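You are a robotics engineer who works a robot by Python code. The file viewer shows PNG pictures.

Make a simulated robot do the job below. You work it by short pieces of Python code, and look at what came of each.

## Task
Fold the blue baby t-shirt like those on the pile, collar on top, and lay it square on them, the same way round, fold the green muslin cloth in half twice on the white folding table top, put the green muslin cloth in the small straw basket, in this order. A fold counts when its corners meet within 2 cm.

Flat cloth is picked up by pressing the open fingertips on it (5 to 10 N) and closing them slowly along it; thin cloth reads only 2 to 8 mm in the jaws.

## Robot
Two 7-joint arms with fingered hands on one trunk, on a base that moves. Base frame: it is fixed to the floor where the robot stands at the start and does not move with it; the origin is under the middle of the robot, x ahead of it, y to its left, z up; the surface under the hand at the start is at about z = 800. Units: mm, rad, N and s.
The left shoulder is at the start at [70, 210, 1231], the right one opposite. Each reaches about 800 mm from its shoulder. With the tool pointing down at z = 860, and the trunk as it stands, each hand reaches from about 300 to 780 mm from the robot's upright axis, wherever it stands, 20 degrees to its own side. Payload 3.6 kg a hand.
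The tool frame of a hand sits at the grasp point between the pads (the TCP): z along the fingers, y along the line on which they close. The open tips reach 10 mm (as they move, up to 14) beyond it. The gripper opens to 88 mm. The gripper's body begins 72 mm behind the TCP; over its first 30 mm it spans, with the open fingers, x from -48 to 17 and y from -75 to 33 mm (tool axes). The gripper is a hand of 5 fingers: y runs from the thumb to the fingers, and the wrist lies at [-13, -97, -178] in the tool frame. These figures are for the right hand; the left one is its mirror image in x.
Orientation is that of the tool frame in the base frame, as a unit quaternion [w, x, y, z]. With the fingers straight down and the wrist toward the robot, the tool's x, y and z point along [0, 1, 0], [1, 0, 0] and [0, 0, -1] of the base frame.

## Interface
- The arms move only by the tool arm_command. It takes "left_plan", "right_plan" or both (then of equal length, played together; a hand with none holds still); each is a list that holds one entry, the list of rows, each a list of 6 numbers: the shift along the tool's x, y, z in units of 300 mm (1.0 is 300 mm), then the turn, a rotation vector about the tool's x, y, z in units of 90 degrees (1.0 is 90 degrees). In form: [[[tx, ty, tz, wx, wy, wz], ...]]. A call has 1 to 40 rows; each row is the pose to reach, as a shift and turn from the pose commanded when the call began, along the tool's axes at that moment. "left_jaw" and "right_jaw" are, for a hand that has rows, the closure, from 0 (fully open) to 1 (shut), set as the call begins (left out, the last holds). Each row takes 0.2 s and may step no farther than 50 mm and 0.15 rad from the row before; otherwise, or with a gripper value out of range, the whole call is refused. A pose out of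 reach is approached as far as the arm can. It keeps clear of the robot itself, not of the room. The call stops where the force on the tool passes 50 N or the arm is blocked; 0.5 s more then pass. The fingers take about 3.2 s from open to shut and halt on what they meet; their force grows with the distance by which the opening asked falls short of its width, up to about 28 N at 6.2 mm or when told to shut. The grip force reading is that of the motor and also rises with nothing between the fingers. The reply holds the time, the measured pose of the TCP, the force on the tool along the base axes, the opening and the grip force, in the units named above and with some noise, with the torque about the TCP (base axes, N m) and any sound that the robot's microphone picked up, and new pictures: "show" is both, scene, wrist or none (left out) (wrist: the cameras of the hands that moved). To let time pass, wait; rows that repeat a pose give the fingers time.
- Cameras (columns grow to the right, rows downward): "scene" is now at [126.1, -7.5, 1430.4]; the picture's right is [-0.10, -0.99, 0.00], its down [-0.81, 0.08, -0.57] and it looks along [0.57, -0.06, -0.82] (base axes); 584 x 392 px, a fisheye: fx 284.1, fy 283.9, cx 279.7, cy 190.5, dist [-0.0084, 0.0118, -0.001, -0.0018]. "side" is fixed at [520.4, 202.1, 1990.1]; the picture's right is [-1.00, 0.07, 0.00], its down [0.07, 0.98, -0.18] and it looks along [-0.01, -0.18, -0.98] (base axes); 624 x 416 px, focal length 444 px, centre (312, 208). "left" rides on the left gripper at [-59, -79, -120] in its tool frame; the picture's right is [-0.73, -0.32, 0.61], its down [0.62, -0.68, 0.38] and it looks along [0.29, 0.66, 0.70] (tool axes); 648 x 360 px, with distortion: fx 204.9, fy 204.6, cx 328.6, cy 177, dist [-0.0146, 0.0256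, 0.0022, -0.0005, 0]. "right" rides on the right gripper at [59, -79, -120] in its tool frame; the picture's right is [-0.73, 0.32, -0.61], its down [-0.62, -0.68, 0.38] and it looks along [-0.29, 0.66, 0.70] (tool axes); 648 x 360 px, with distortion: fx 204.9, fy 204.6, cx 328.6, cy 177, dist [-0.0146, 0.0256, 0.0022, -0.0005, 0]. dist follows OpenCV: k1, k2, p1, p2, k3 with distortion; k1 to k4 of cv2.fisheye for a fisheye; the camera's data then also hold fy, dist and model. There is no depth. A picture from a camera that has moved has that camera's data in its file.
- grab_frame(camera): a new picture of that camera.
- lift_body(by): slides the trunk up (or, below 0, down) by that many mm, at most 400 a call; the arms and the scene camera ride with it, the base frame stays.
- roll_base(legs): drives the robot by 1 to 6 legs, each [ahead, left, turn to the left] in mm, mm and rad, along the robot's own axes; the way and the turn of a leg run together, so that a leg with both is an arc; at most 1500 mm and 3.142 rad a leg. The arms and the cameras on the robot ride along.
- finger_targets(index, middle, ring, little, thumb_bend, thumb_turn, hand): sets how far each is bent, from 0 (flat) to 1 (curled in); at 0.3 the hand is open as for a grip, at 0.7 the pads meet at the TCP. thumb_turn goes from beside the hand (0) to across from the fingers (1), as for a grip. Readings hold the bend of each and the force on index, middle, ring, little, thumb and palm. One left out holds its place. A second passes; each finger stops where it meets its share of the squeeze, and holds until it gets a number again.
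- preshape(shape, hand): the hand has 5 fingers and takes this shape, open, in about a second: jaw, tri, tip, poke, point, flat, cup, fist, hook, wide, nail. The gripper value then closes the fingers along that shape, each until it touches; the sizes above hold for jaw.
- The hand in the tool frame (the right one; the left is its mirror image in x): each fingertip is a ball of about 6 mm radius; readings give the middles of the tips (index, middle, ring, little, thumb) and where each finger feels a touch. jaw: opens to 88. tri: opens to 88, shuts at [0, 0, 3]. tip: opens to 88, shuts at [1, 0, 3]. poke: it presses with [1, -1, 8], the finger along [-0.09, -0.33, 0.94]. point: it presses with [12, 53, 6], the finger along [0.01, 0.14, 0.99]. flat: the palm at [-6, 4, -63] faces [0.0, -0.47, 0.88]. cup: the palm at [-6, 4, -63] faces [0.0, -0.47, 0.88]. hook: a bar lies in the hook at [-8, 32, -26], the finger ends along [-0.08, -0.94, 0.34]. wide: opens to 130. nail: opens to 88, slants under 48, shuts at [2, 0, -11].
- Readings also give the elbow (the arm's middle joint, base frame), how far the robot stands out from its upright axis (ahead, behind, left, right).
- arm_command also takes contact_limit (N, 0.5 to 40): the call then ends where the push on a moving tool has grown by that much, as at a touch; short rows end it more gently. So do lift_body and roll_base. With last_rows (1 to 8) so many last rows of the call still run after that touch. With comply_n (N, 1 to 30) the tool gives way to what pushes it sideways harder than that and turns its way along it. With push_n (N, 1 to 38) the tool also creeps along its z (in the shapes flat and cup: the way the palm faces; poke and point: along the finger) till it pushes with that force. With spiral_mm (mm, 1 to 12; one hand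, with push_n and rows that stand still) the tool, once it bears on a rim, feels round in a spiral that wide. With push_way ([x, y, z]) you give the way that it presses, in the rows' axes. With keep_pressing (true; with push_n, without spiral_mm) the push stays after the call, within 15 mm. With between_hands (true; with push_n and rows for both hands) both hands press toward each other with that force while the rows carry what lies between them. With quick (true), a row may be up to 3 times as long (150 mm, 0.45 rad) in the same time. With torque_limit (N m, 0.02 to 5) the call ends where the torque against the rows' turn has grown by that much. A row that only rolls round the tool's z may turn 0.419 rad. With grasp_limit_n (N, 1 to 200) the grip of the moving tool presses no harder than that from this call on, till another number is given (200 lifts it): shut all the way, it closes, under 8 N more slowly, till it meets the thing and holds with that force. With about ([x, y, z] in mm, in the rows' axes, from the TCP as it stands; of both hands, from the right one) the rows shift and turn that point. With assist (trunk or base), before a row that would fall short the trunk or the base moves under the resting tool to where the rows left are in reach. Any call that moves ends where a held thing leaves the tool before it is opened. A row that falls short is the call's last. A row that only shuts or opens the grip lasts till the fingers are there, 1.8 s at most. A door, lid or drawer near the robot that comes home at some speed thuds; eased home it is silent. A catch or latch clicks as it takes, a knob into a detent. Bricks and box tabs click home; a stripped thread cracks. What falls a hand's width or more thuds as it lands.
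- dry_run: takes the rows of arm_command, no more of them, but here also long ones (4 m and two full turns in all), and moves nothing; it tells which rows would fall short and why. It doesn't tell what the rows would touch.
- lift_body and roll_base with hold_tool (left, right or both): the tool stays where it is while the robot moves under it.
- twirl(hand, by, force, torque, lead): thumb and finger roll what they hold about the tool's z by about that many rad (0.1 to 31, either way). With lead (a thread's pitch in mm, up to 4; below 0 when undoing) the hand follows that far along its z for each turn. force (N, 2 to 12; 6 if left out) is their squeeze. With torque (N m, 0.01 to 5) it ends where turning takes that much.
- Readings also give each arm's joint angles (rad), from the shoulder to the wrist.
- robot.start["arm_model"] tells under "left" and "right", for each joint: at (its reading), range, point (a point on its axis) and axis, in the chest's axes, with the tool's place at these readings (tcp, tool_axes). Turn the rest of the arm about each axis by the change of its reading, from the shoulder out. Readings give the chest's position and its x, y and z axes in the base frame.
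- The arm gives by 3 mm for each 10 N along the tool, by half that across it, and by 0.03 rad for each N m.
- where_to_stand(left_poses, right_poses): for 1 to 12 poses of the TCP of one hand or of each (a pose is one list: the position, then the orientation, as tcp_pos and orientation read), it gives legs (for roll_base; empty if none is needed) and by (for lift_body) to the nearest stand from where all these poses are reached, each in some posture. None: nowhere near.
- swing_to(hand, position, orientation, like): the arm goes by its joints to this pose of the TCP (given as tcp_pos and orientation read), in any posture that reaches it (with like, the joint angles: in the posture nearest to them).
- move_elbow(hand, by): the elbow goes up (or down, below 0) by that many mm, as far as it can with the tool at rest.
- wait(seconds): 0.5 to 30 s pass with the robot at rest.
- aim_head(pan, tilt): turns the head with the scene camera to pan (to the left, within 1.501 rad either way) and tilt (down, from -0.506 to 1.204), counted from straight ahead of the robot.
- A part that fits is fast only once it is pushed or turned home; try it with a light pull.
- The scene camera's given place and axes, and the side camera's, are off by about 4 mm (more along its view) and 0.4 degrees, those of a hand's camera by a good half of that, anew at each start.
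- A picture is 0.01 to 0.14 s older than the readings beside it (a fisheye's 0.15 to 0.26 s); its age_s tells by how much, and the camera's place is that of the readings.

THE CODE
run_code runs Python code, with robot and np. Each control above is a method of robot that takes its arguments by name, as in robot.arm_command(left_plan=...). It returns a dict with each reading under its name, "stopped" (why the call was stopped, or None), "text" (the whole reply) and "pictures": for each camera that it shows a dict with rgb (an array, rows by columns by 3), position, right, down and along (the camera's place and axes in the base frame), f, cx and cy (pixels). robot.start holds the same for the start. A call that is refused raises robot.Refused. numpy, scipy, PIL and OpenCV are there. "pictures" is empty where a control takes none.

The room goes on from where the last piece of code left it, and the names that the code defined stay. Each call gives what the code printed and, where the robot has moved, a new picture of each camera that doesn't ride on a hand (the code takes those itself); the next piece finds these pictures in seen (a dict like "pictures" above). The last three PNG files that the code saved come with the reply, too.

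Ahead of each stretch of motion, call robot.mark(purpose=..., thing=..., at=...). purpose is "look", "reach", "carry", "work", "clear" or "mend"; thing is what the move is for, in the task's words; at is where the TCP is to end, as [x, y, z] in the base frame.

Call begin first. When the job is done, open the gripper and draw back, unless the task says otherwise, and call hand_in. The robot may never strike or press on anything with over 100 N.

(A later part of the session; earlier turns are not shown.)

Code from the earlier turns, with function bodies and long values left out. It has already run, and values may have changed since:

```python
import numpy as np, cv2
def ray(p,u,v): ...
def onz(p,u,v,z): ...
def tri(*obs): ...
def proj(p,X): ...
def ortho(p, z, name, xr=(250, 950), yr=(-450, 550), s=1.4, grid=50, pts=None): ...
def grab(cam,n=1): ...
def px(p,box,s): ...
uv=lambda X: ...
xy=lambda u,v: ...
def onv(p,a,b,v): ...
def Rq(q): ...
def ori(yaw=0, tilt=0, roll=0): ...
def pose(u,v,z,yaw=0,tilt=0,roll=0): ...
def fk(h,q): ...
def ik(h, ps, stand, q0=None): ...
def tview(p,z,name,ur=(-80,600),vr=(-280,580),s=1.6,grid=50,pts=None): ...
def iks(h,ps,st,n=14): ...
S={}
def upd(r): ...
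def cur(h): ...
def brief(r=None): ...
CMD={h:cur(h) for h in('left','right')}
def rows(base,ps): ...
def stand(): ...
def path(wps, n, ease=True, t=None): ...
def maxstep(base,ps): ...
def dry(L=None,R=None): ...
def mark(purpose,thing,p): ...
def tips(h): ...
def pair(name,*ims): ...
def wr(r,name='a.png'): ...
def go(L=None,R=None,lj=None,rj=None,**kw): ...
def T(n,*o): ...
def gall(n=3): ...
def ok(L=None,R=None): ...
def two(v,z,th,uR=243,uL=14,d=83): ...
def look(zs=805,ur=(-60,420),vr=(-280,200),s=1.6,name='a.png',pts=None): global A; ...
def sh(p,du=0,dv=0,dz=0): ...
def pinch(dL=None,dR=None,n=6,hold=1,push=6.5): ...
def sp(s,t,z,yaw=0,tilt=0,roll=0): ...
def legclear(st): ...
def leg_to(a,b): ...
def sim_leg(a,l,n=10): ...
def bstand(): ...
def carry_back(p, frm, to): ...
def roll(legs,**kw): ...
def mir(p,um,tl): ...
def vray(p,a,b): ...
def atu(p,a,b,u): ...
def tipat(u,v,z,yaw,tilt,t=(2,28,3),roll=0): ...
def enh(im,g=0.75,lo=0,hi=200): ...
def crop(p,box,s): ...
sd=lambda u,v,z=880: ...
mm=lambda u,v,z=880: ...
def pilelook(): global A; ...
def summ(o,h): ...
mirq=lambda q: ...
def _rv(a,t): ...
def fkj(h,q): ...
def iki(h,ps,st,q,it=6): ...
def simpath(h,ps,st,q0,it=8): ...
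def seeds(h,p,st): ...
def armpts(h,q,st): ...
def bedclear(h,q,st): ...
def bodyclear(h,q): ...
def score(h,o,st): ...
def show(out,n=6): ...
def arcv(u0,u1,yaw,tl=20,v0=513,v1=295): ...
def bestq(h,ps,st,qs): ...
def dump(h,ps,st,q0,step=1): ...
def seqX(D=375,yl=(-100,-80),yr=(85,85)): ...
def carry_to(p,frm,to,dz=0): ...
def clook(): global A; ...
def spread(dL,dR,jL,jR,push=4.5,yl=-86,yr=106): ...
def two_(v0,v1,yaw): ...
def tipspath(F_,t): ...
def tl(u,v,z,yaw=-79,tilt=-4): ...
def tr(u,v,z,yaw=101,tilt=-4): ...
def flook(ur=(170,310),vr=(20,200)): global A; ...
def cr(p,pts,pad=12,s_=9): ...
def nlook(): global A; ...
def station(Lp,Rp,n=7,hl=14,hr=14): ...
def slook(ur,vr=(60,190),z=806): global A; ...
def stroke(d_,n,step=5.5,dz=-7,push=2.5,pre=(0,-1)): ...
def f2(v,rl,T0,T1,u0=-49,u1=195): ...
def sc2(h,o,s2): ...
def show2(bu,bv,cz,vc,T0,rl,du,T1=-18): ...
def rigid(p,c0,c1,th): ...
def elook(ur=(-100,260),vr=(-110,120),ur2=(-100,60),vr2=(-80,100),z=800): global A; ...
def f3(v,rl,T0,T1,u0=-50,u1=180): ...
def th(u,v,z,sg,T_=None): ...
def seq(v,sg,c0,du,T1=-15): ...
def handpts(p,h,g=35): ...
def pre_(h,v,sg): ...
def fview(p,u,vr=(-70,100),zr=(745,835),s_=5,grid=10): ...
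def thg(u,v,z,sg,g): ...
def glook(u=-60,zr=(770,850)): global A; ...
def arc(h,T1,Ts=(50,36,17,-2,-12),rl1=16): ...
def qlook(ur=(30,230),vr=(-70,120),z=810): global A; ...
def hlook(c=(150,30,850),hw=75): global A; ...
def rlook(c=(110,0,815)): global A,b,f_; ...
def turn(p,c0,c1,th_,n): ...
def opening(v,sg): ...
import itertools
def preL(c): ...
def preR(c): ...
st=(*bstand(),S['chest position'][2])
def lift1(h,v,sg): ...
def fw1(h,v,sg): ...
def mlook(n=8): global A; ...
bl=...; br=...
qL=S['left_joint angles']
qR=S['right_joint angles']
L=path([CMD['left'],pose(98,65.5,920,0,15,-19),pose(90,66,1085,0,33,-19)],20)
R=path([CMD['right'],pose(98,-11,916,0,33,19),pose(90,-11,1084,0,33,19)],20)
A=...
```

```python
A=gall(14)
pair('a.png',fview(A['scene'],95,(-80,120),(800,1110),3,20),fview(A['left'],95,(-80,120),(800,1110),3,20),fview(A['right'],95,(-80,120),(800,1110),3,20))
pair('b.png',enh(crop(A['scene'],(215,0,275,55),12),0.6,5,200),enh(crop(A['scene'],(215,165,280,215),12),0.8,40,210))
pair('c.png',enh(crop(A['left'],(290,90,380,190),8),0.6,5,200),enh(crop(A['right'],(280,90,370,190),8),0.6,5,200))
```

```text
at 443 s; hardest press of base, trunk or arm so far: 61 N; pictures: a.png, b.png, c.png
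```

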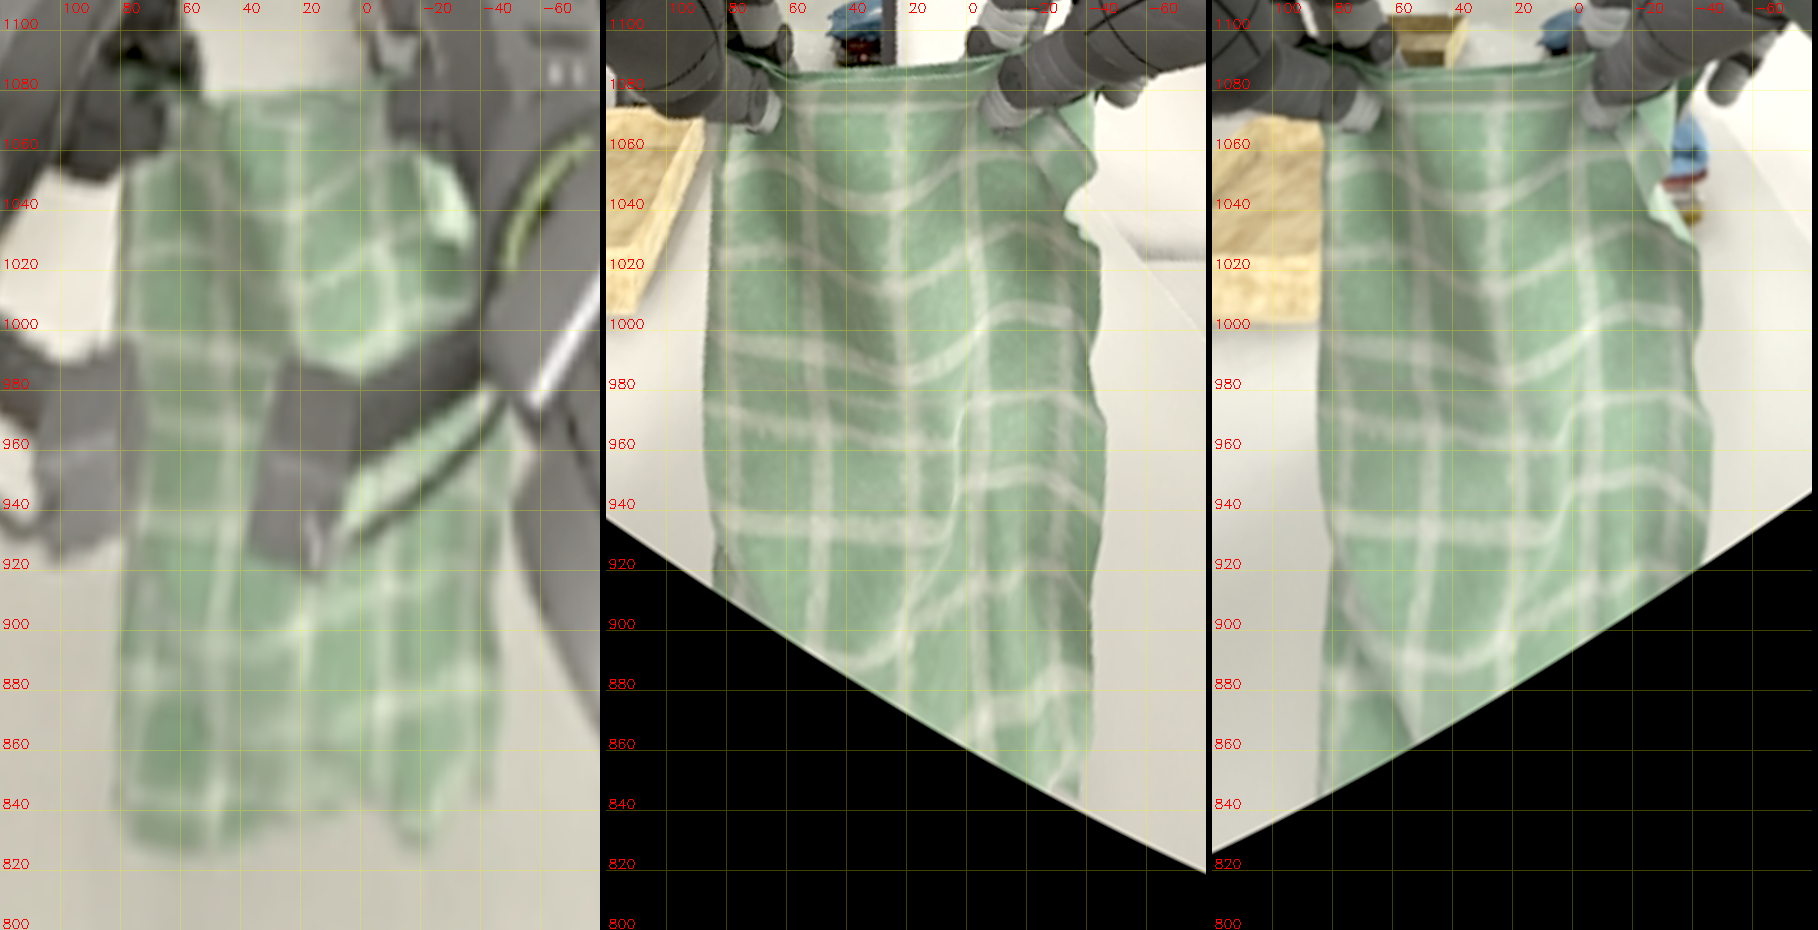

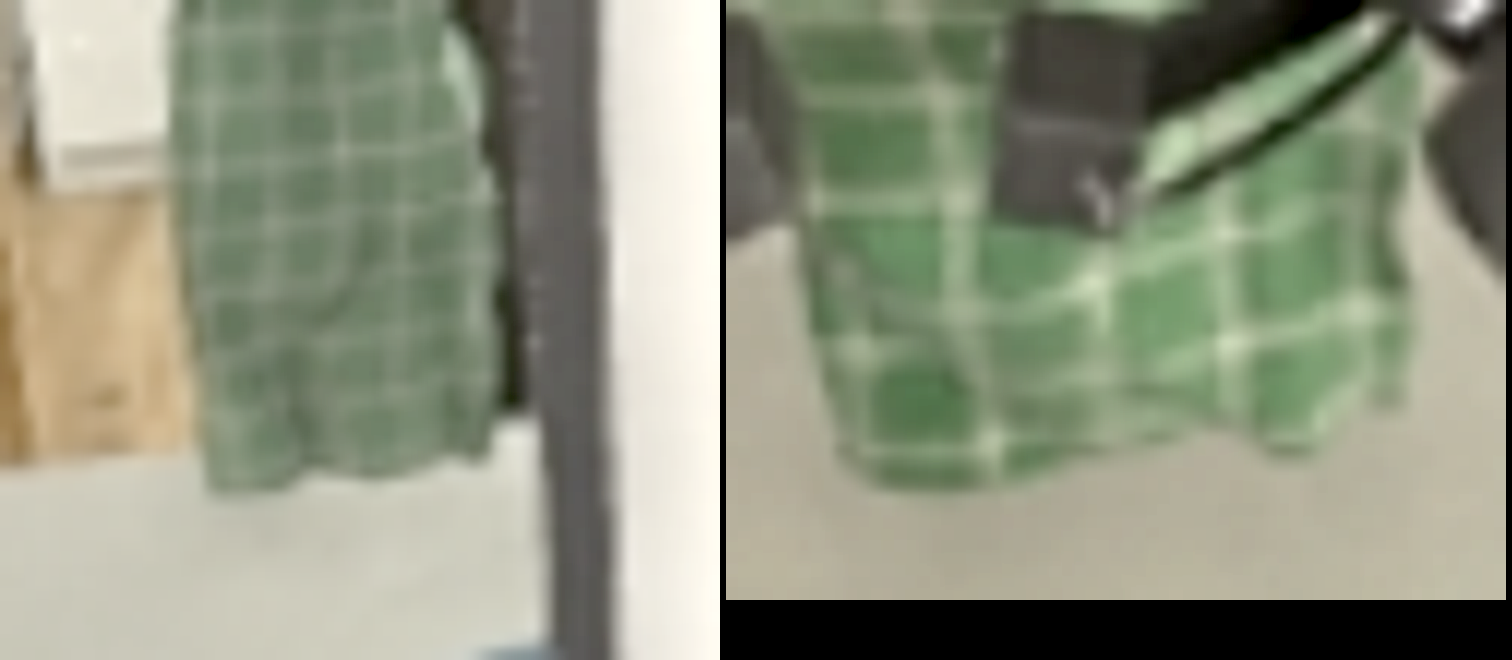

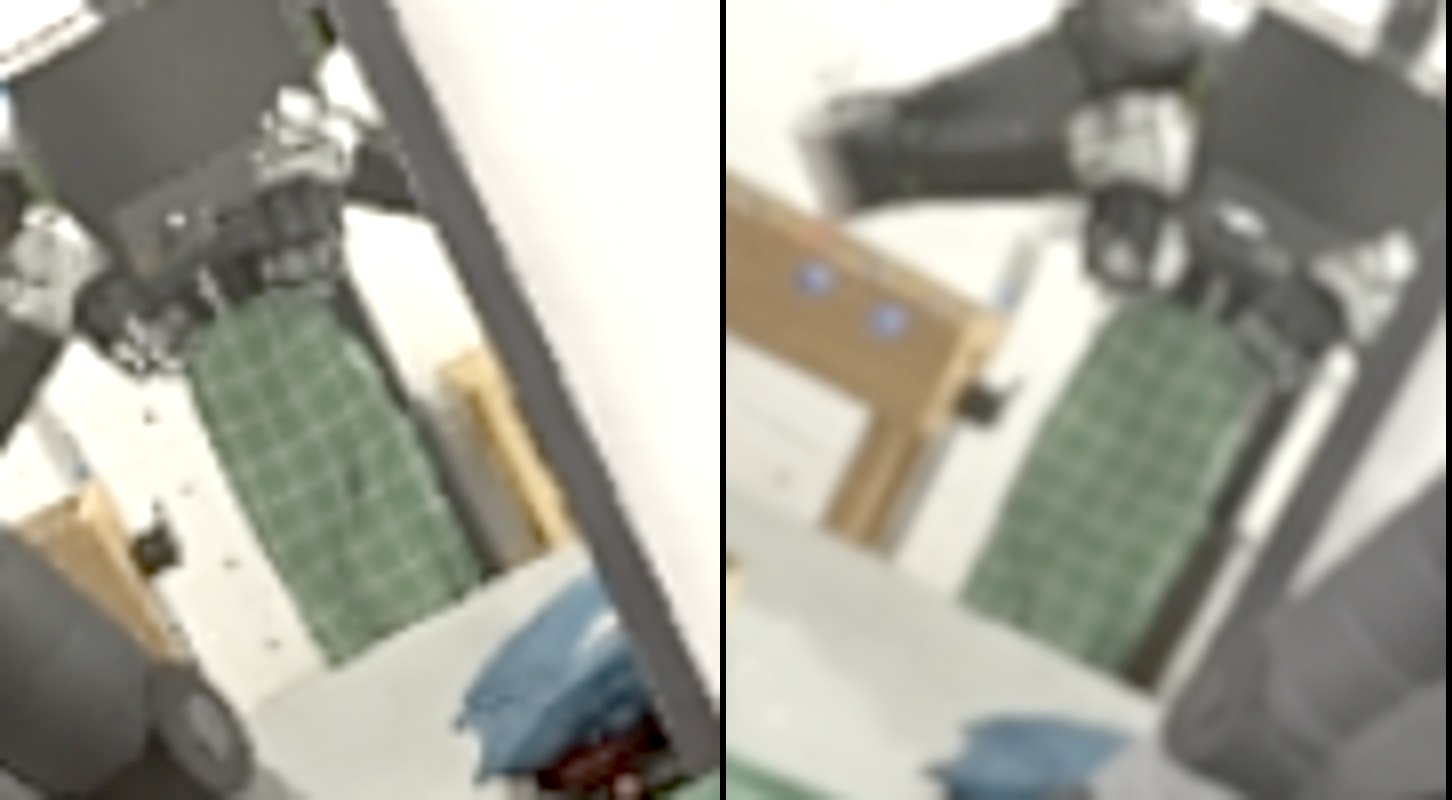

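```python
qL=S['left_joint angles'];qR=S['right_joint angles']; st=(*bstand(),S['chest position'][2])
def plan(c,v,sg):
    rl=-sg*19
    a=path([c,pose(-68,v,1060,0,33,rl),pose(-62,v,1022,0,30,rl),pose(10,v,990,0,22,rl),pose(112,v,952,0,15,rl)],24)
    b_=path([a[-1],pose(85,v,920,0,24,rl),pose(25,v,885,0,36,rl),pose(-18,v,828,0,42,rl)],18)
    c_=path([b_[-1],th(-65,v,810,sg),th(-62,v,752,sg),th(-42,v,750,sg),th(-68,v,750,sg),th(-55,v,787,sg)],20)
    return a,b_,c_
for bu,bv in itertools.product([-540,-560,-580],[-15,10]):
    s2=(bu,bv,0,st[3]); out=[]
    for h,v,sg,q in(('left',66,1,qL),('right',-11,-1,qR)):
        c=carry_to(CMD[h],st,s2)
        for ps in plan(c,v,sg):
            o=simpath(h,ps,s2,q); q=o[-1][0]; sc=score(h,o,s2); Q=np.array([x[0] for x in o])
            print(bu,bv,h,np.round(sc,2),'q2min',Q[:,1].min().round(2),q.round(2))
    print()
```

```text
-540 -15 left [  0.13 125.41 105.29] q2min 0.43 [ 0.74  0.43 -0.88  1.42  0.38 -0.78  0.92]
-540 -15 left [  0.35 194.8   74.69] q2min 0.02 [-0.1   0.02 -0.22  1.47 -0.92  0.06  1.16]
-540 -15 left [  0.18 296.7   53.99] q2min -0.22 [-0.1  -0.22  0.15  1.22 -0.84  0.69  0.74]
-540 -15 right [  0.17 600.84  86.81] q2min 0.17 [ 0.72  0.17 -0.8   1.31  0.19 -0.85  0.91]
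-540 -15 right [  0.09 611.57  46.7 ] q2min -0.31 [-0.09 -0.31 -0.08  1.37 -1.22  0.15  1.12]
-540 -15 right [  0.05 612.27  42.1 ] q2min -0.35 [-0.07 -0.35  0.08  1.12 -0.74  0.67  0.5 ]

-540 10 left [  0.15 114.12  98.16] q2min 0.37 [ 0.75  0.37 -0.89  1.39  0.33 -0.8   0.94]
-540 10 left [  0.33 187.47  64.48] q2min -0.07 [-0.1  -0.07 -0.18  1.45 -1.12  0.08  1.26]
-540 10 left [  0.09 271.7   48.1 ] q2min -0.31 [-0.08 -0.31  0.22  1.2  -0.94  0.72  0.74]
-540 10 right [  0.19 579.41  87.25] q2min 0.24 [ 0.71  0.24 -0.8   1.35  0.24 -0.84  0.88]
-540 10 right [  0.2  611.57  54.75] q2min -0.2 [-0.1  -0.2  -0.14  1.41 -1.18  0.11  1.19]
-540 10 right [  0.06 600.69  44.26] q2min -0.34 [-0.08 -0.34  0.15  1.16 -0.86  0.69  0.62]

-560 -15 left [  0.19 129.92 119.65] q2min 0.4 [ 0.8   0.4  -0.9   1.3   0.43 -0.73  0.87]
-560 -15 left [  0.35 204.41  74.31] q2min 0.02 [-0.03  0.02 -0.22  1.4  -0.83  0.06  1.09]
-560 -15 left [  0.2  296.7   51.94] q2min -0.2 [-0.03 -0.19  0.13  1.15 -0.78  0.67  0.71]
-560 -15 right [  0.2  600.97  95.95] q2min 0.14 [ 0.77  0.14 -0.8   1.19  0.22 -0.8   0.88]
-560 -15 right [  0.1  611.57  46.4 ] q2min -0.3 [-0.02 -0.3  -0.07  1.3  -1.17  0.15  1.08]
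-560 -15 right [  0.05 612.27  39.36] q2min -0.35 [ 0.01 -0.34  0.11  1.04 -0.74  0.67  0.49]

-560 10 left [  0.21 115.19 113.49] q2min 0.33 [ 0.8   0.33 -0.9   1.28  0.37 -0.75  0.9 ]
-560 10 left [  0.34 196.94  64.51] q2min -0.07 [-0.03 -0.07 -0.19  1.38 -1.01  0.07  1.18]
-560 10 left [  0.12 271.7   46.46] q2min -0.29 [-0.02 -0.28  0.2   1.13 -0.89  0.7   0.71]
-560 10 right [  0.22 580.1  103.  ] q2min 0.21 [ 0.76  0.21 -0.8   1.24  0.27 -0.8   0.85]
-560 10 right [  0.21 611.57  54.71] q2min -0.19 [-0.03 -0.19 -0.14  1.34 -1.08  0.1   1.12]
-560 10 right [  0.05 599.23  41.33] q2min -0.35 [-0.   -0.34  0.18  1.09 -0.87  0.7   0.61]

-580 -15 left [  0.26 134.84 134.32] q2min 0.35 [ 0.85  0.35 -0.91  1.18  0.48 -0.68  0.82]
-580 -15 left [  0.35 215.05  72.11] q2min 0.02 [ 0.04  0.02 -0.23  1.33 -0.75  0.07  1.02]
-580 -15 left [  0.23 296.7   50.61] q2min -0.17 [ 0.04 -0.17  0.1   1.08 -0.72  0.66  0.67]
-580 -15 right [  0.24 601.22 105.5 ] q2min 0.1 [ 0.83  0.1  -0.81  1.06  0.26 -0.74  0.84]
-580 -15 right [  0.07 611.57  41.48] q2min -0.34 [ 0.05 -0.34 -0.01  1.22 -1.24  0.18  1.1 ]
-580 -15 right [  0.05 612.28  38.92] q2min -0.35 [ 0.08 -0.34  0.14  0.96 -0.74  0.68  0.48]

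-580 10 left [  0.28 116.65 128.95] q2min 0.29 [ 0.85  0.29 -0.91  1.16  0.42 -0.7   0.85]
-580 10 left [  0.34 207.29  62.41] q2min -0.07 [ 0.04 -0.07 -0.19  1.31 -0.92  0.08  1.1 ]
-580 10 left [  0.14 271.7   45.82] q2min -0.26 [ 0.05 -0.26  0.18  1.05 -0.83  0.69  0.67]
-580 10 right [  0.24 581.08 111.68] q2min 0.17 [ 0.82  0.17 -0.8   1.11  0.32 -0.74  0.81]
-580 10 right [  0.21 611.58  52.59] q2min -0.19 [ 0.04 -0.19 -0.14  1.26 -1.    0.1   1.04]
-580 10 right [  0.06 601.67  40.67] q2min -0.35 [ 0.07 -0.34  0.22  1.   -0.87  0.71  0.6 ]
at 443 s; hardest press of base, trunk or arm so far: 61 N; pictures: none, as the robot has not moved
```

```python
for bu,bu2 in [(-560,-450),(-560,-420),(-550,-430)]:
    s2=(bu,-12,0,st[3]); s3=(bu2,-12,0,st[3])
    for h,v,sg,q in(('left',66,1,qL),('right',-11,-1,qR)):
        rl=-sg*19
        c=carry_to(CMD[h],st,s2)
        a=path([c,pose(-68,v,1062,0,33,rl),pose(-64,v,975,0,26,rl)],12)
        a2=path([carry_to(a[-1],s2,s3),pose(112,v,952,0,15,rl)],8)
        b_=path([a2[-1],pose(85,v,920,0,24,rl),pose(25,v,885,0,36,rl),pose(-18,v,828,0,42,rl)],18)
        c_=path([b_[-1],th(-65,v,810,sg),th(-62,v,752,sg),th(-42,v,750,sg),th(-68,v,750,sg),th(-55,v,787,sg)],20)
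        for ps,ss in((a,s2),(a2,s3),(b_,s3),(c_,s3)):
            o=simpath(h,ps,ss,q); q=o[-1][0]; sc=score(h,o,ss); Q=np.array([x[0] for x in o])
            print(bu,bu2,h,np.round(sc,2),'q2min',Q[:,1].min().round(2),q.round(2))
    print()
```

```text
-560 -450 left [  0.2  129.6  119.05] q2min 0.64 [ 0.29  0.64 -0.8   2.13 -0.13 -0.94  1.2 ]
-560 -450 left [  0.35 139.2  133.37] q2min 0.56 [ 0.53  0.56 -0.85  1.82  0.22 -0.94  1.07]
-560 -450 left [  0.35 160.43  79.1 ] q2min 0.12 [-0.3   0.23 -0.43  1.7  -1.88 -0.21  2.24]
-560 -450 left [  0.12 185.6  103.48] q2min 0.27 [-0.13  0.43 -0.81  1.44 -2.24 -0.78  2.76]
-560 -450 right [  0.21 598.51  96.7 ] q2min 0.3 [ 0.29  0.36 -0.85  2.04 -0.26 -1.04  1.1 ]
-560 -450 right [  0.35 610.55 107.78] q2min 0.29 [ 0.5   0.29 -0.81  1.73  0.06 -1.04  1.01]
-560 -450 right [  0.35 611.57  91.34] q2min 0.19 [-0.16  0.2  -0.71  1.61 -1.6  -0.45  1.98]
-560 -450 right [  0.29 612.32  92.35] q2min 0.21 [-0.03  0.29 -0.99  1.35 -2.09 -0.85  2.56]

-560 -420 left [  0.2  129.6  119.05] q2min 0.64 [ 0.29  0.64 -0.8   2.13 -0.13 -0.94  1.2 ]
-560 -420 left [  0.35 144.02 131.58] q2min 0.6 [ 0.46  0.6  -0.84  1.94  0.17 -0.98  1.11]
-560 -420 left [  0.35 152.24 106.68] q2min 0.31 [-0.33  0.35 -0.56  1.76 -1.76 -0.36  2.19]
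-560 -420 left [  0.17 174.14 118.52] q2min 0.38 [-0.18  0.47 -0.86  1.49 -2.21 -0.84  2.71]
-560 -420 right [  0.21 598.51  96.7 ] q2min 0.3 [ 0.29  0.36 -0.85  2.04 -0.26 -1.04  1.1 ]
-560 -420 right [  0.32 610.54 106.77] q2min 0.31 [ 0.43  0.31 -0.82  1.85  0.01 -1.09  1.03]
-560 -420 right [  0.35 611.57 100.22] q2min 0.26 [-0.19  0.27 -0.8   1.67 -1.59 -0.55  1.99]
-560 -420 right [  0.34 612.35  98.07] q2min 0.25 [-0.07  0.32 -1.03  1.41 -2.07 -0.9   2.52]

-550 -430 left [  0.16 127.47 112.16] q2min 0.65 [ 0.26  0.65 -0.81  2.16 -0.15 -0.95  1.21]
-550 -430 left [  0.35 138.32 125.62] q2min 0.59 [ 0.48  0.59 -0.84  1.9   0.19 -0.97  1.1 ]
-550 -430 left [  0.35 154.77  99.88] q2min 0.26 [-0.32  0.32 -0.53  1.74 -1.78 -0.32  2.2 ]
-550 -430 left [  0.16 177.31 114.46] q2min 0.35 [-0.16  0.45 -0.85  1.48 -2.21 -0.82  2.73]
-550 -430 right [  0.19 598.41  92.26] q2min 0.3 [ 0.27  0.37 -0.85  2.07 -0.28 -1.05  1.11]
-550 -430 right [  0.34 610.55 103.68] q2min 0.31 [ 0.46  0.31 -0.82  1.81  0.03 -1.07  1.03]
-550 -430 right [  0.35 611.57  97.8 ] q2min 0.24 [-0.18  0.25 -0.77  1.65 -1.59 -0.52  1.99]
-550 -430 right [  0.33 612.35  96.38] q2min 0.24 [-0.06  0.31 -1.02  1.39 -2.08 -0.88  2.54]
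at 443 s; hardest press of base, trunk or arm so far: 61 N; pictures: none, as the robot has not moved
```

```python
mark('mend','green muslin cloth',pose(70,66,975,0,26,-19))
r=roll([leg_to(bstand(),np.array([-562,-12,0]))])
vl=uv(CMD['left'][0])[1]; vr_=uv(CMD['right'][0])[1]; print(vl,vr_)
L=path([CMD['left'],pose(-69,66,1060,0,33,-19),pose(-68,66,972,0,26,-19)],12); R=path([CMD['right'],pose(-69,-11,1059,0,33,19),pose(-68,-11,971,0,26,19)],12)
if ok(L,R):
    go(L,R)
    A=gall(4)
    pair('a.png',enh(crop(A['left'],(290,130,600,360),2),0.7,5,210),enh(crop(A['right'],(48,130,358,360),2),0.7,5,210))
    pair('b.png',enh(crop(A['scene'],(195,150,305,290),5),0.7,5,220),enh(crop(A['side'],(340,100,480,240),5),0.7,5,220))
```

```text
stopped: None clock 444.9
left [-23.4  75. ] 1085.8 yaw -10 w 0.0 gf 10.2 F [-0.4, -1.4, -1.1] ff [0.0, 0.0, 0.0, 0.0, 0.1, 0.0] q [0.5, 0.64, -0.74, 2.22, 0.03, -1.07, 1.11] elb [-351.2  367.4] 1063.0
right [-23.1  -2.6] 1083.9 yaw 11 w 0.0 gf 10.0 F [1.0, -0.1, 0.2] ff [0.0, 0.0, 0.0, 0.0, 0.1, 0.0] q [0.49, 0.3, -0.79, 2.11, -0.16, -1.18, 1.0] elb [-328.7 -292. ] 1025.0
[-562.3  -14.1    0.2]
75.0 -2.6
['hardest press of base, trunk or arm so far: 61 N', 'stops so far: 1']
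stopped: None clock 448.4
left [-68.1  65.7] 971.8 yaw -9 w 0.0 gf 10.1 F [0.3, -0.8, -0.6] ff [0.0, 0.0, 0.1, 0.0, 0.0, 0.1] q [0.27, 0.64, -0.81, 2.15, -0.15, -0.94, 1.2] elb [-405.1  364.2] 1034.0
right [-67.6 -11.4] 970.7 yaw 9 w 0.0 gf 10.5 F [1.0, 0.2, 0.5] ff [0.1, 0.0, 0.1, 0.1, 0.1, 0.1] q [0.26, 0.36, -0.84, 2.06, -0.28, -1.03, 1.11] elb [-394.2 -310.5] 999.0
at 449 s; hardest press of base, trunk or arm so far: 61 N; pictures: scene, side, a.png, b.png
```

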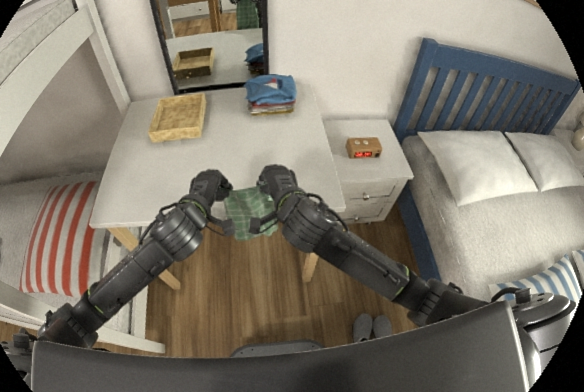

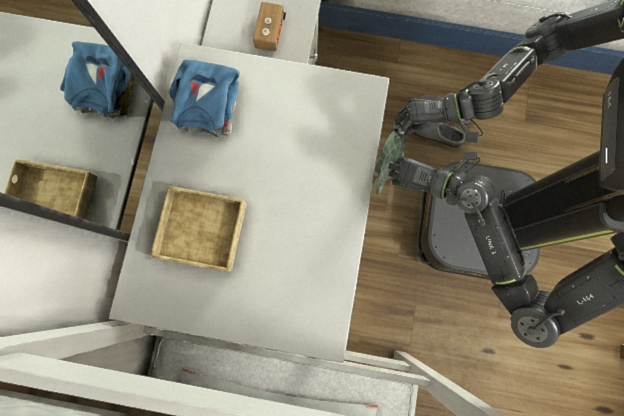

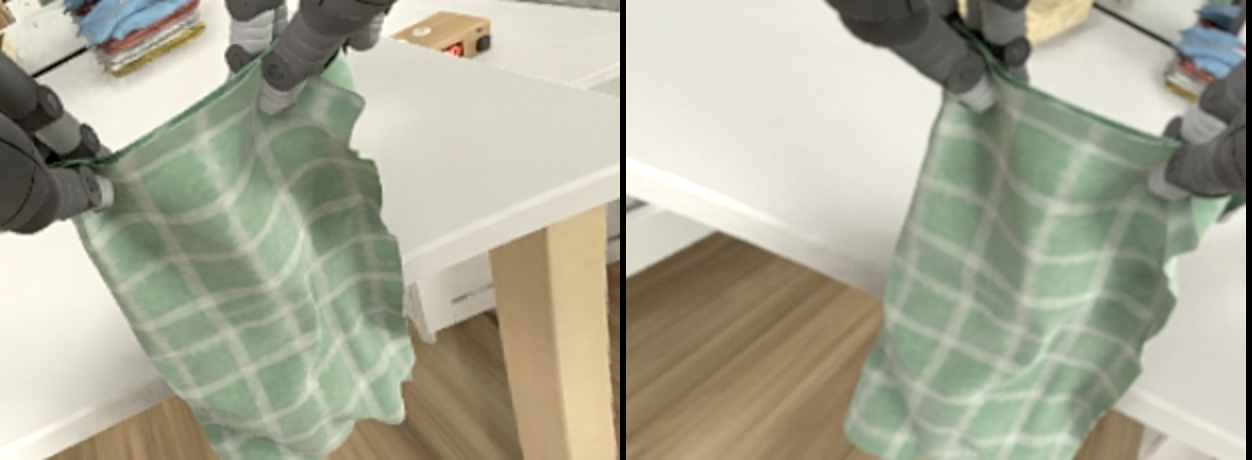

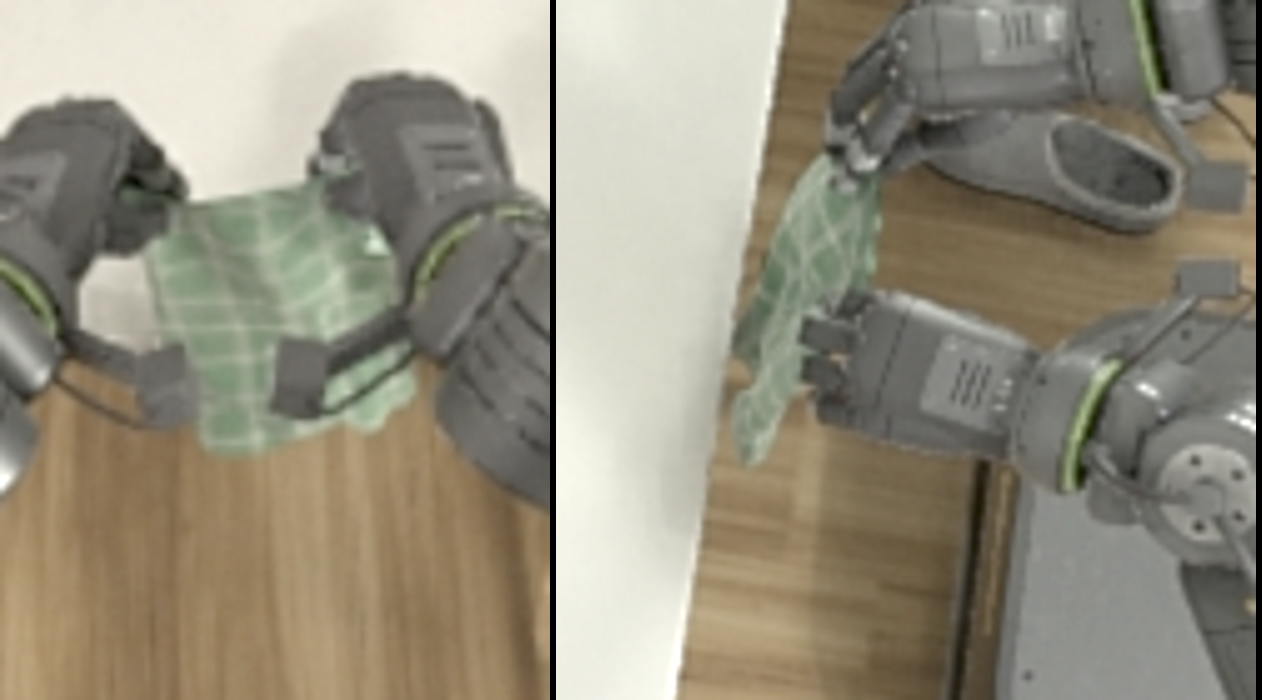

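```python
r=roll([leg_to(bstand(),np.array([-427,-14,0.2]))])
def dlook(n=8,ur=(-100,200)):
    global A
    A=gall(n)
    pair('a.png',enh(crop(A['left'],(290,130,620,360),3),0.7,5,210),enh(crop(A['right'],(28,130,358,360),3),0.7,5,210))
    pair('b.png',enh(tview(A['scene'],803,None,ur,(-90,130),2.8,grid=25),0.9,0,230),enh(tview(A['side'],803,None,ur,(-90,130),2.8,grid=25),0.9,0,230))
dlook()
```

```text
stopped: None clock 450.9
left [68.3 68.1] 972.5 yaw -8 w 0.0 gf 9.4 F [0.1, -1.1, -0.5] ff [0.1, 0.1, 0.0, 0.1, 0.0, 0.1] q [0.27, 0.64, -0.81, 2.15, -0.15, -0.94, 1.2] elb [-269.3  365.4] 1033.0
right [68.7 -8.4] 971.1 yaw 9 w 0.0 gf 9.6 F [0.8, 0.1, -0.3] ff [0.0, 0.1, 0.0, 0.1, 0.0, 0.1] q [0.26, 0.36, -0.84, 2.06, -0.29, -1.04, 1.11] elb [-256.4 -308.9] 999.0
[-424.2  -11.4    0.3]
at 451 s; hardest press of base, trunk or arm so far: 61 N; pictures: scene, side, a.png, b.png
```

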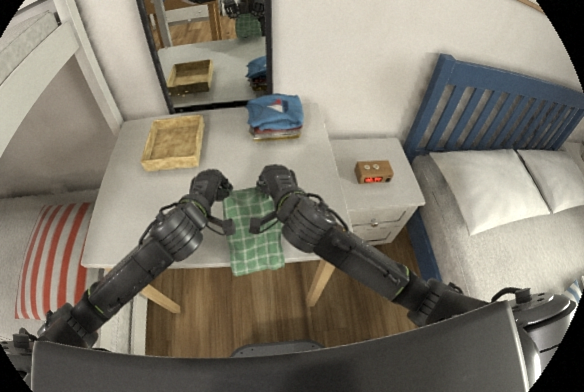

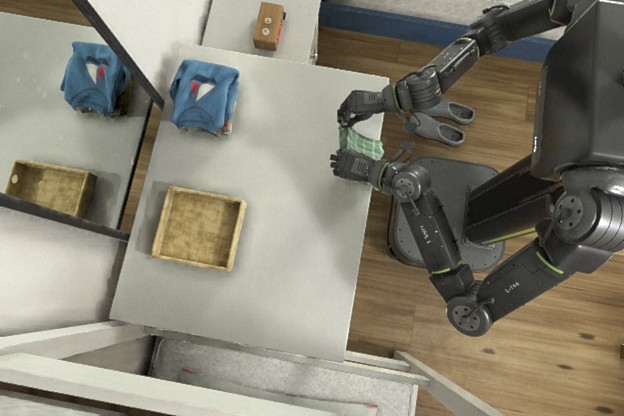

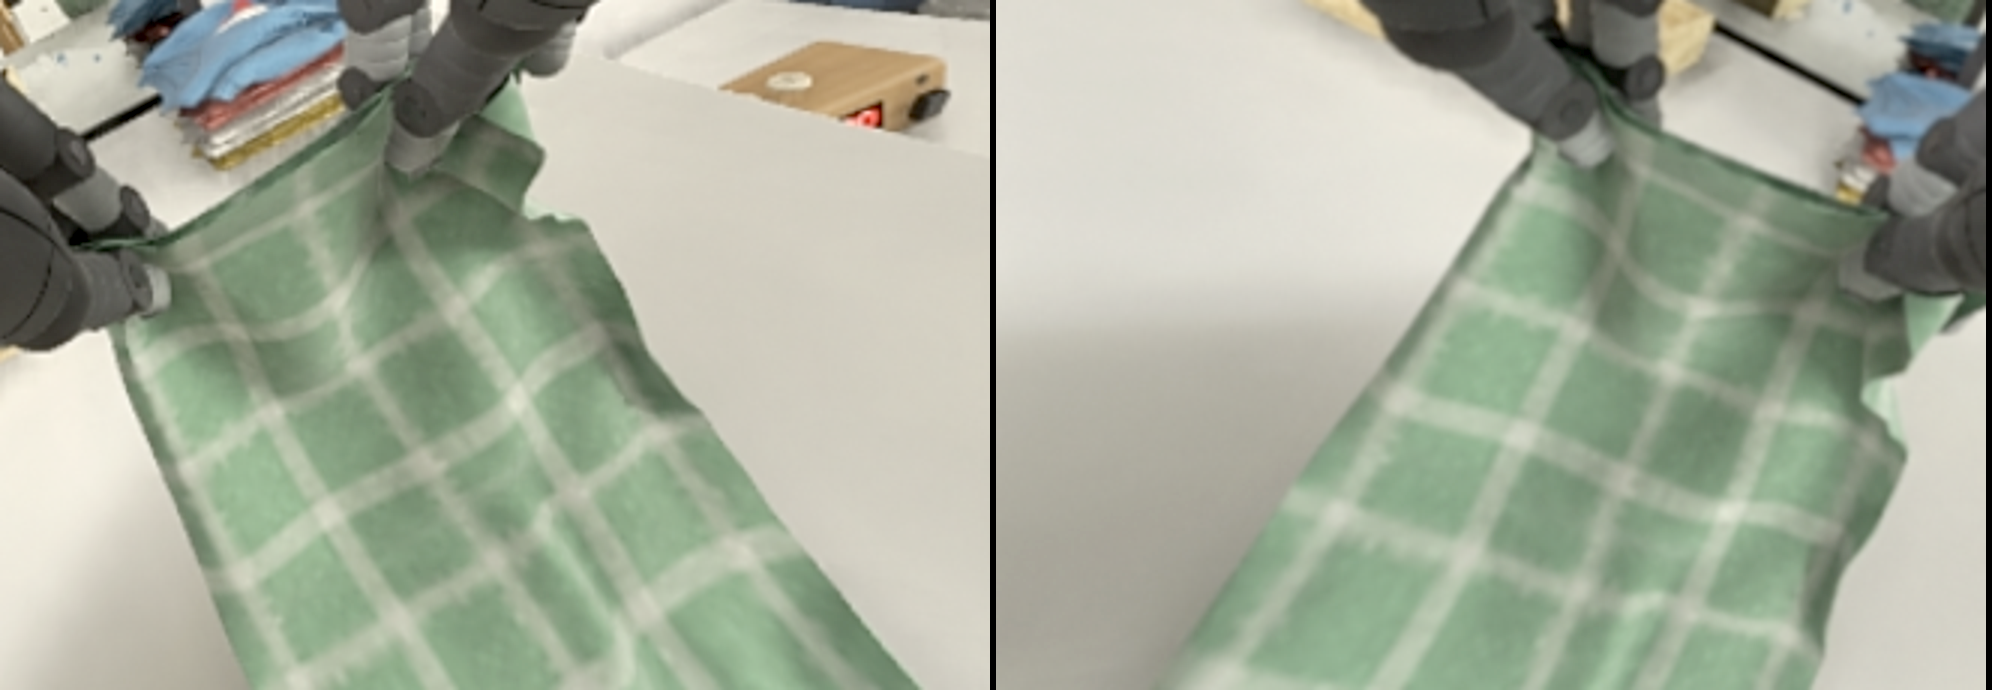

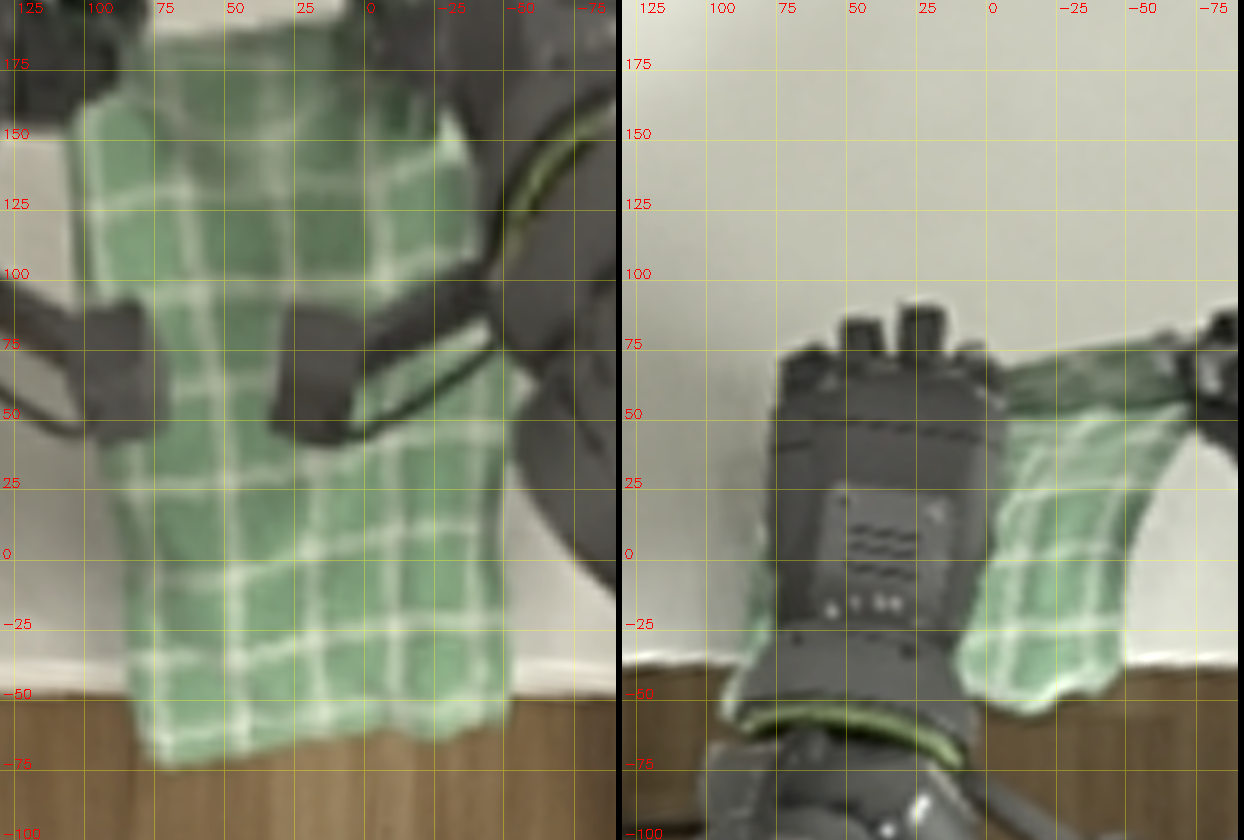

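```python
st=(*bstand(),S['chest position'][2])
L=path([CMD['left'],pose(114,68,943,0,16,-19)],8); R=path([CMD['right'],pose(112,-9,942,0,16,19)],8)
if ok(L,R):
    mark('mend','green muslin cloth',L[-1]); go(L,R); dlook()
```

```text
['hardest press of base, trunk or arm so far: 61 N', 'stops so far: 1']
stopped: None clock 452.9
left [114.7  68.3] 942.7 yaw -5 w 0.0 gf 10.0 F [-0.1, -1.0, -0.2] ff [0.0, 0.0, 0.1, 0.0, 0.0, 0.0] q [0.44, 0.58, -0.83, 1.92, 0.14, -0.95, 1.1] elb [-225.1  349.7] 1043.0
right [112.2  -8.7] 941.8 yaw 6 w 0.0 gf 9.9 F [1.0, -0.2, 0.6] ff [0.0, 0.0, 0.1, 0.0, 0.1, 0.0] q [0.4, 0.32, -0.8, 1.85, -0.03, -1.05, 1.03] elb [-216.6 -294.8] 1011.0
at 453 s; hardest press of base, trunk or arm so far: 61 N; pictures: scene, side, a.png, b.png
```

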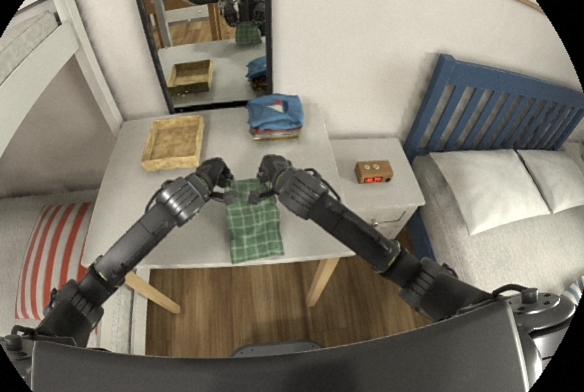

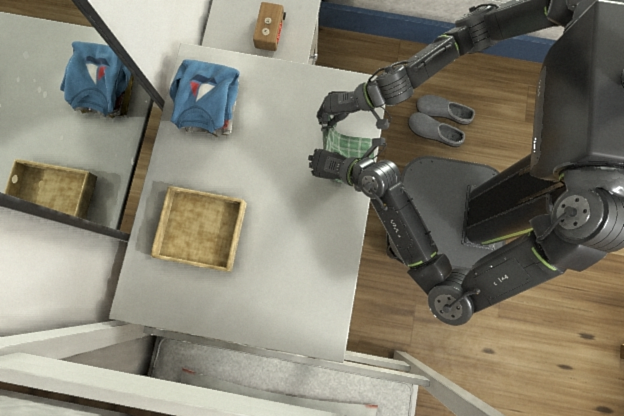

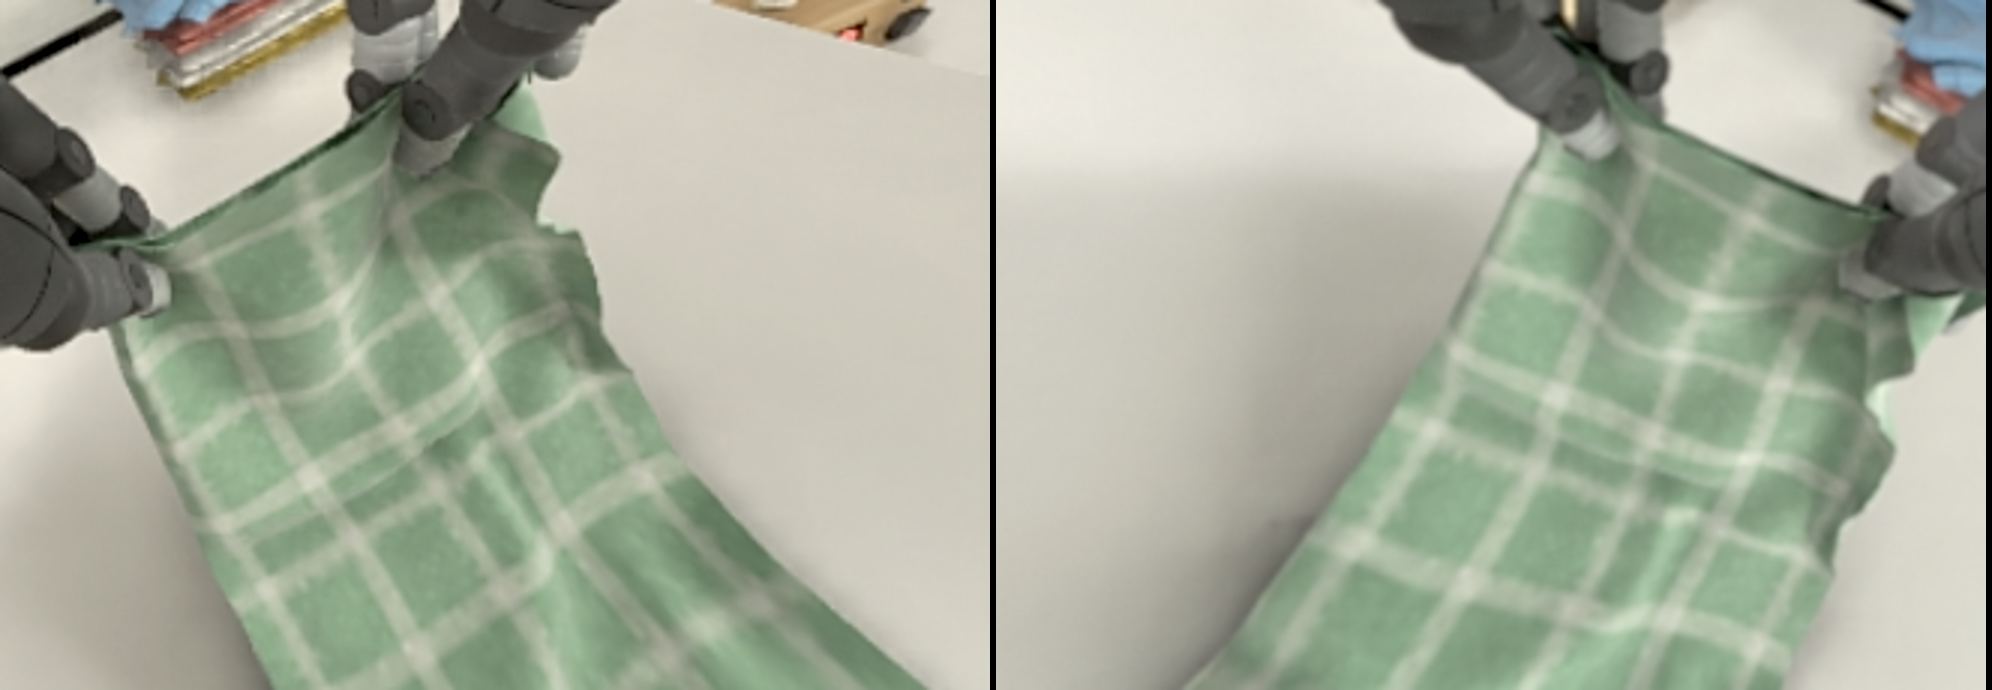

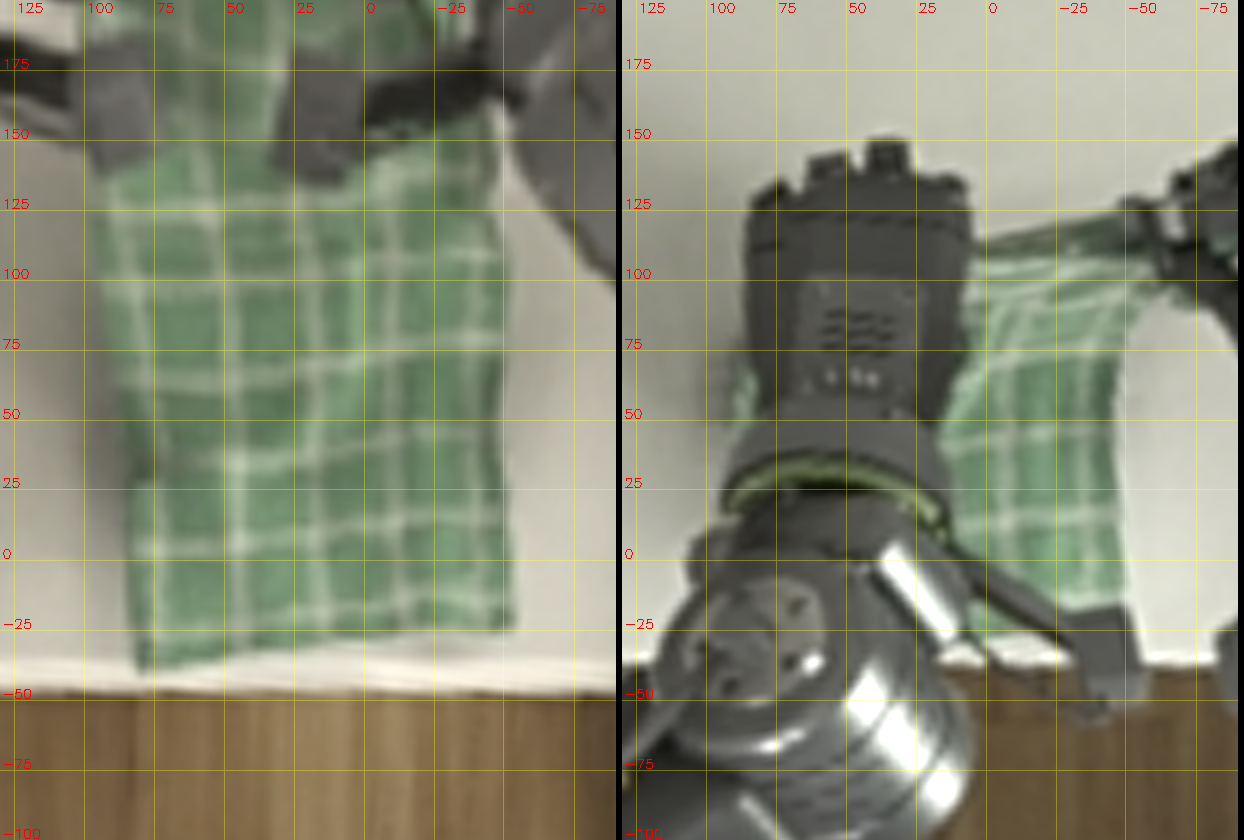

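```python
qL=S['left_joint angles'];qR=S['right_joint angles']
L=path([CMD['left'],pose(125,68,941,0,17,-19),pose(108,67,925,0,24,-19),pose(66,66,902,0,32,-19),pose(16,65,856,0,40,-19)],20,t=[0,0.2,0.4,0.65,1])
R=path([CMD['right'],pose(113,-9,939,0,17,19),pose(104,-10,921,0,24,19),pose(66,-11,898,0,32,19),pose(20,-12,854,0,40,19)],20,t=[0,0.2,0.4,0.65,1])
for h,ps,q in(('left',L,qL),('right',R,qR)):
    o=simpath(h,ps,st,q); print(h,summ(o,h),score(h,o,st),o[-1][0].round(2))
if ok(L,R):
    mark('work','green muslin cloth',L[-1]); go(L,R)
    A=gall(8)
    pair('a.png',enh(crop(A['left'],(280,130,580,360),3),0.7,5,210),enh(crop(A['right'],(68,130,368,360),3),0.7,5,210))
    pair('b.png',enh(tview(A['scene'],803,None,(-100,160),(-90,130),2.8,grid=25),0.9,0,230),enh(tview(A['side'],803,None,(-100,160),(-90,130),2.8,grid=25),0.9,0,230))
    pair('c.png',enh(tview(A['left'],804,None,(-60,60),(-80,110),4,grid=10),0.8,10,220),enh(tview(A['right'],804,None,(-60,60),(-80,110),4,grid=10),0.85,10,220))
```

```text
left err 0 marg 0.48(j6) elb v 272..348 z 984..1045 u -414..-220 (0.35, np.float64(161.86897600681442), np.float64(106.36568839064745)) [-0.27  0.29 -0.47  1.82 -1.16 -0.25  1.57]
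right err 0 marg 0.37(j6) elb v -294..-266 z 974..1012 u -380..-218 (0.35, np.float64(610.4715480863596), np.float64(93.99627205415646)) [-0.15  0.21 -0.68  1.72 -1.26 -0.44  1.64]
['hardest press of base, trunk or arm so far: 61 N', 'stops so far: 1']
stopped: None clock 457.6
left [16.4 65.2] 856.2 yaw -13 w 0.0 gf 9.9 F [0.4, -1.2, -0.9] ff [0.1, 0.1, 0.0, 0.1, 0.1, 0.0] q [-0.27, 0.31, -0.5, 1.83, -1.16, -0.28, 1.59] elb [-410.3  278.3] 985.0
right [ 20.2 -11.8] 853.4 yaw 13 w 0.0 gf 9.5 F [0.3, 0.0, 0.4] ff [0.0, 0.0, 0.0, 0.0, 0.0, 0.0] q [-0.16, 0.22, -0.69, 1.74, -1.26, -0.46, 1.65] elb [-377.5 -270.2] 975.0
at 458 s; hardest press of base, trunk or arm so far: 61 N; pictures: scene, side, a.png, b.png, c.png
```

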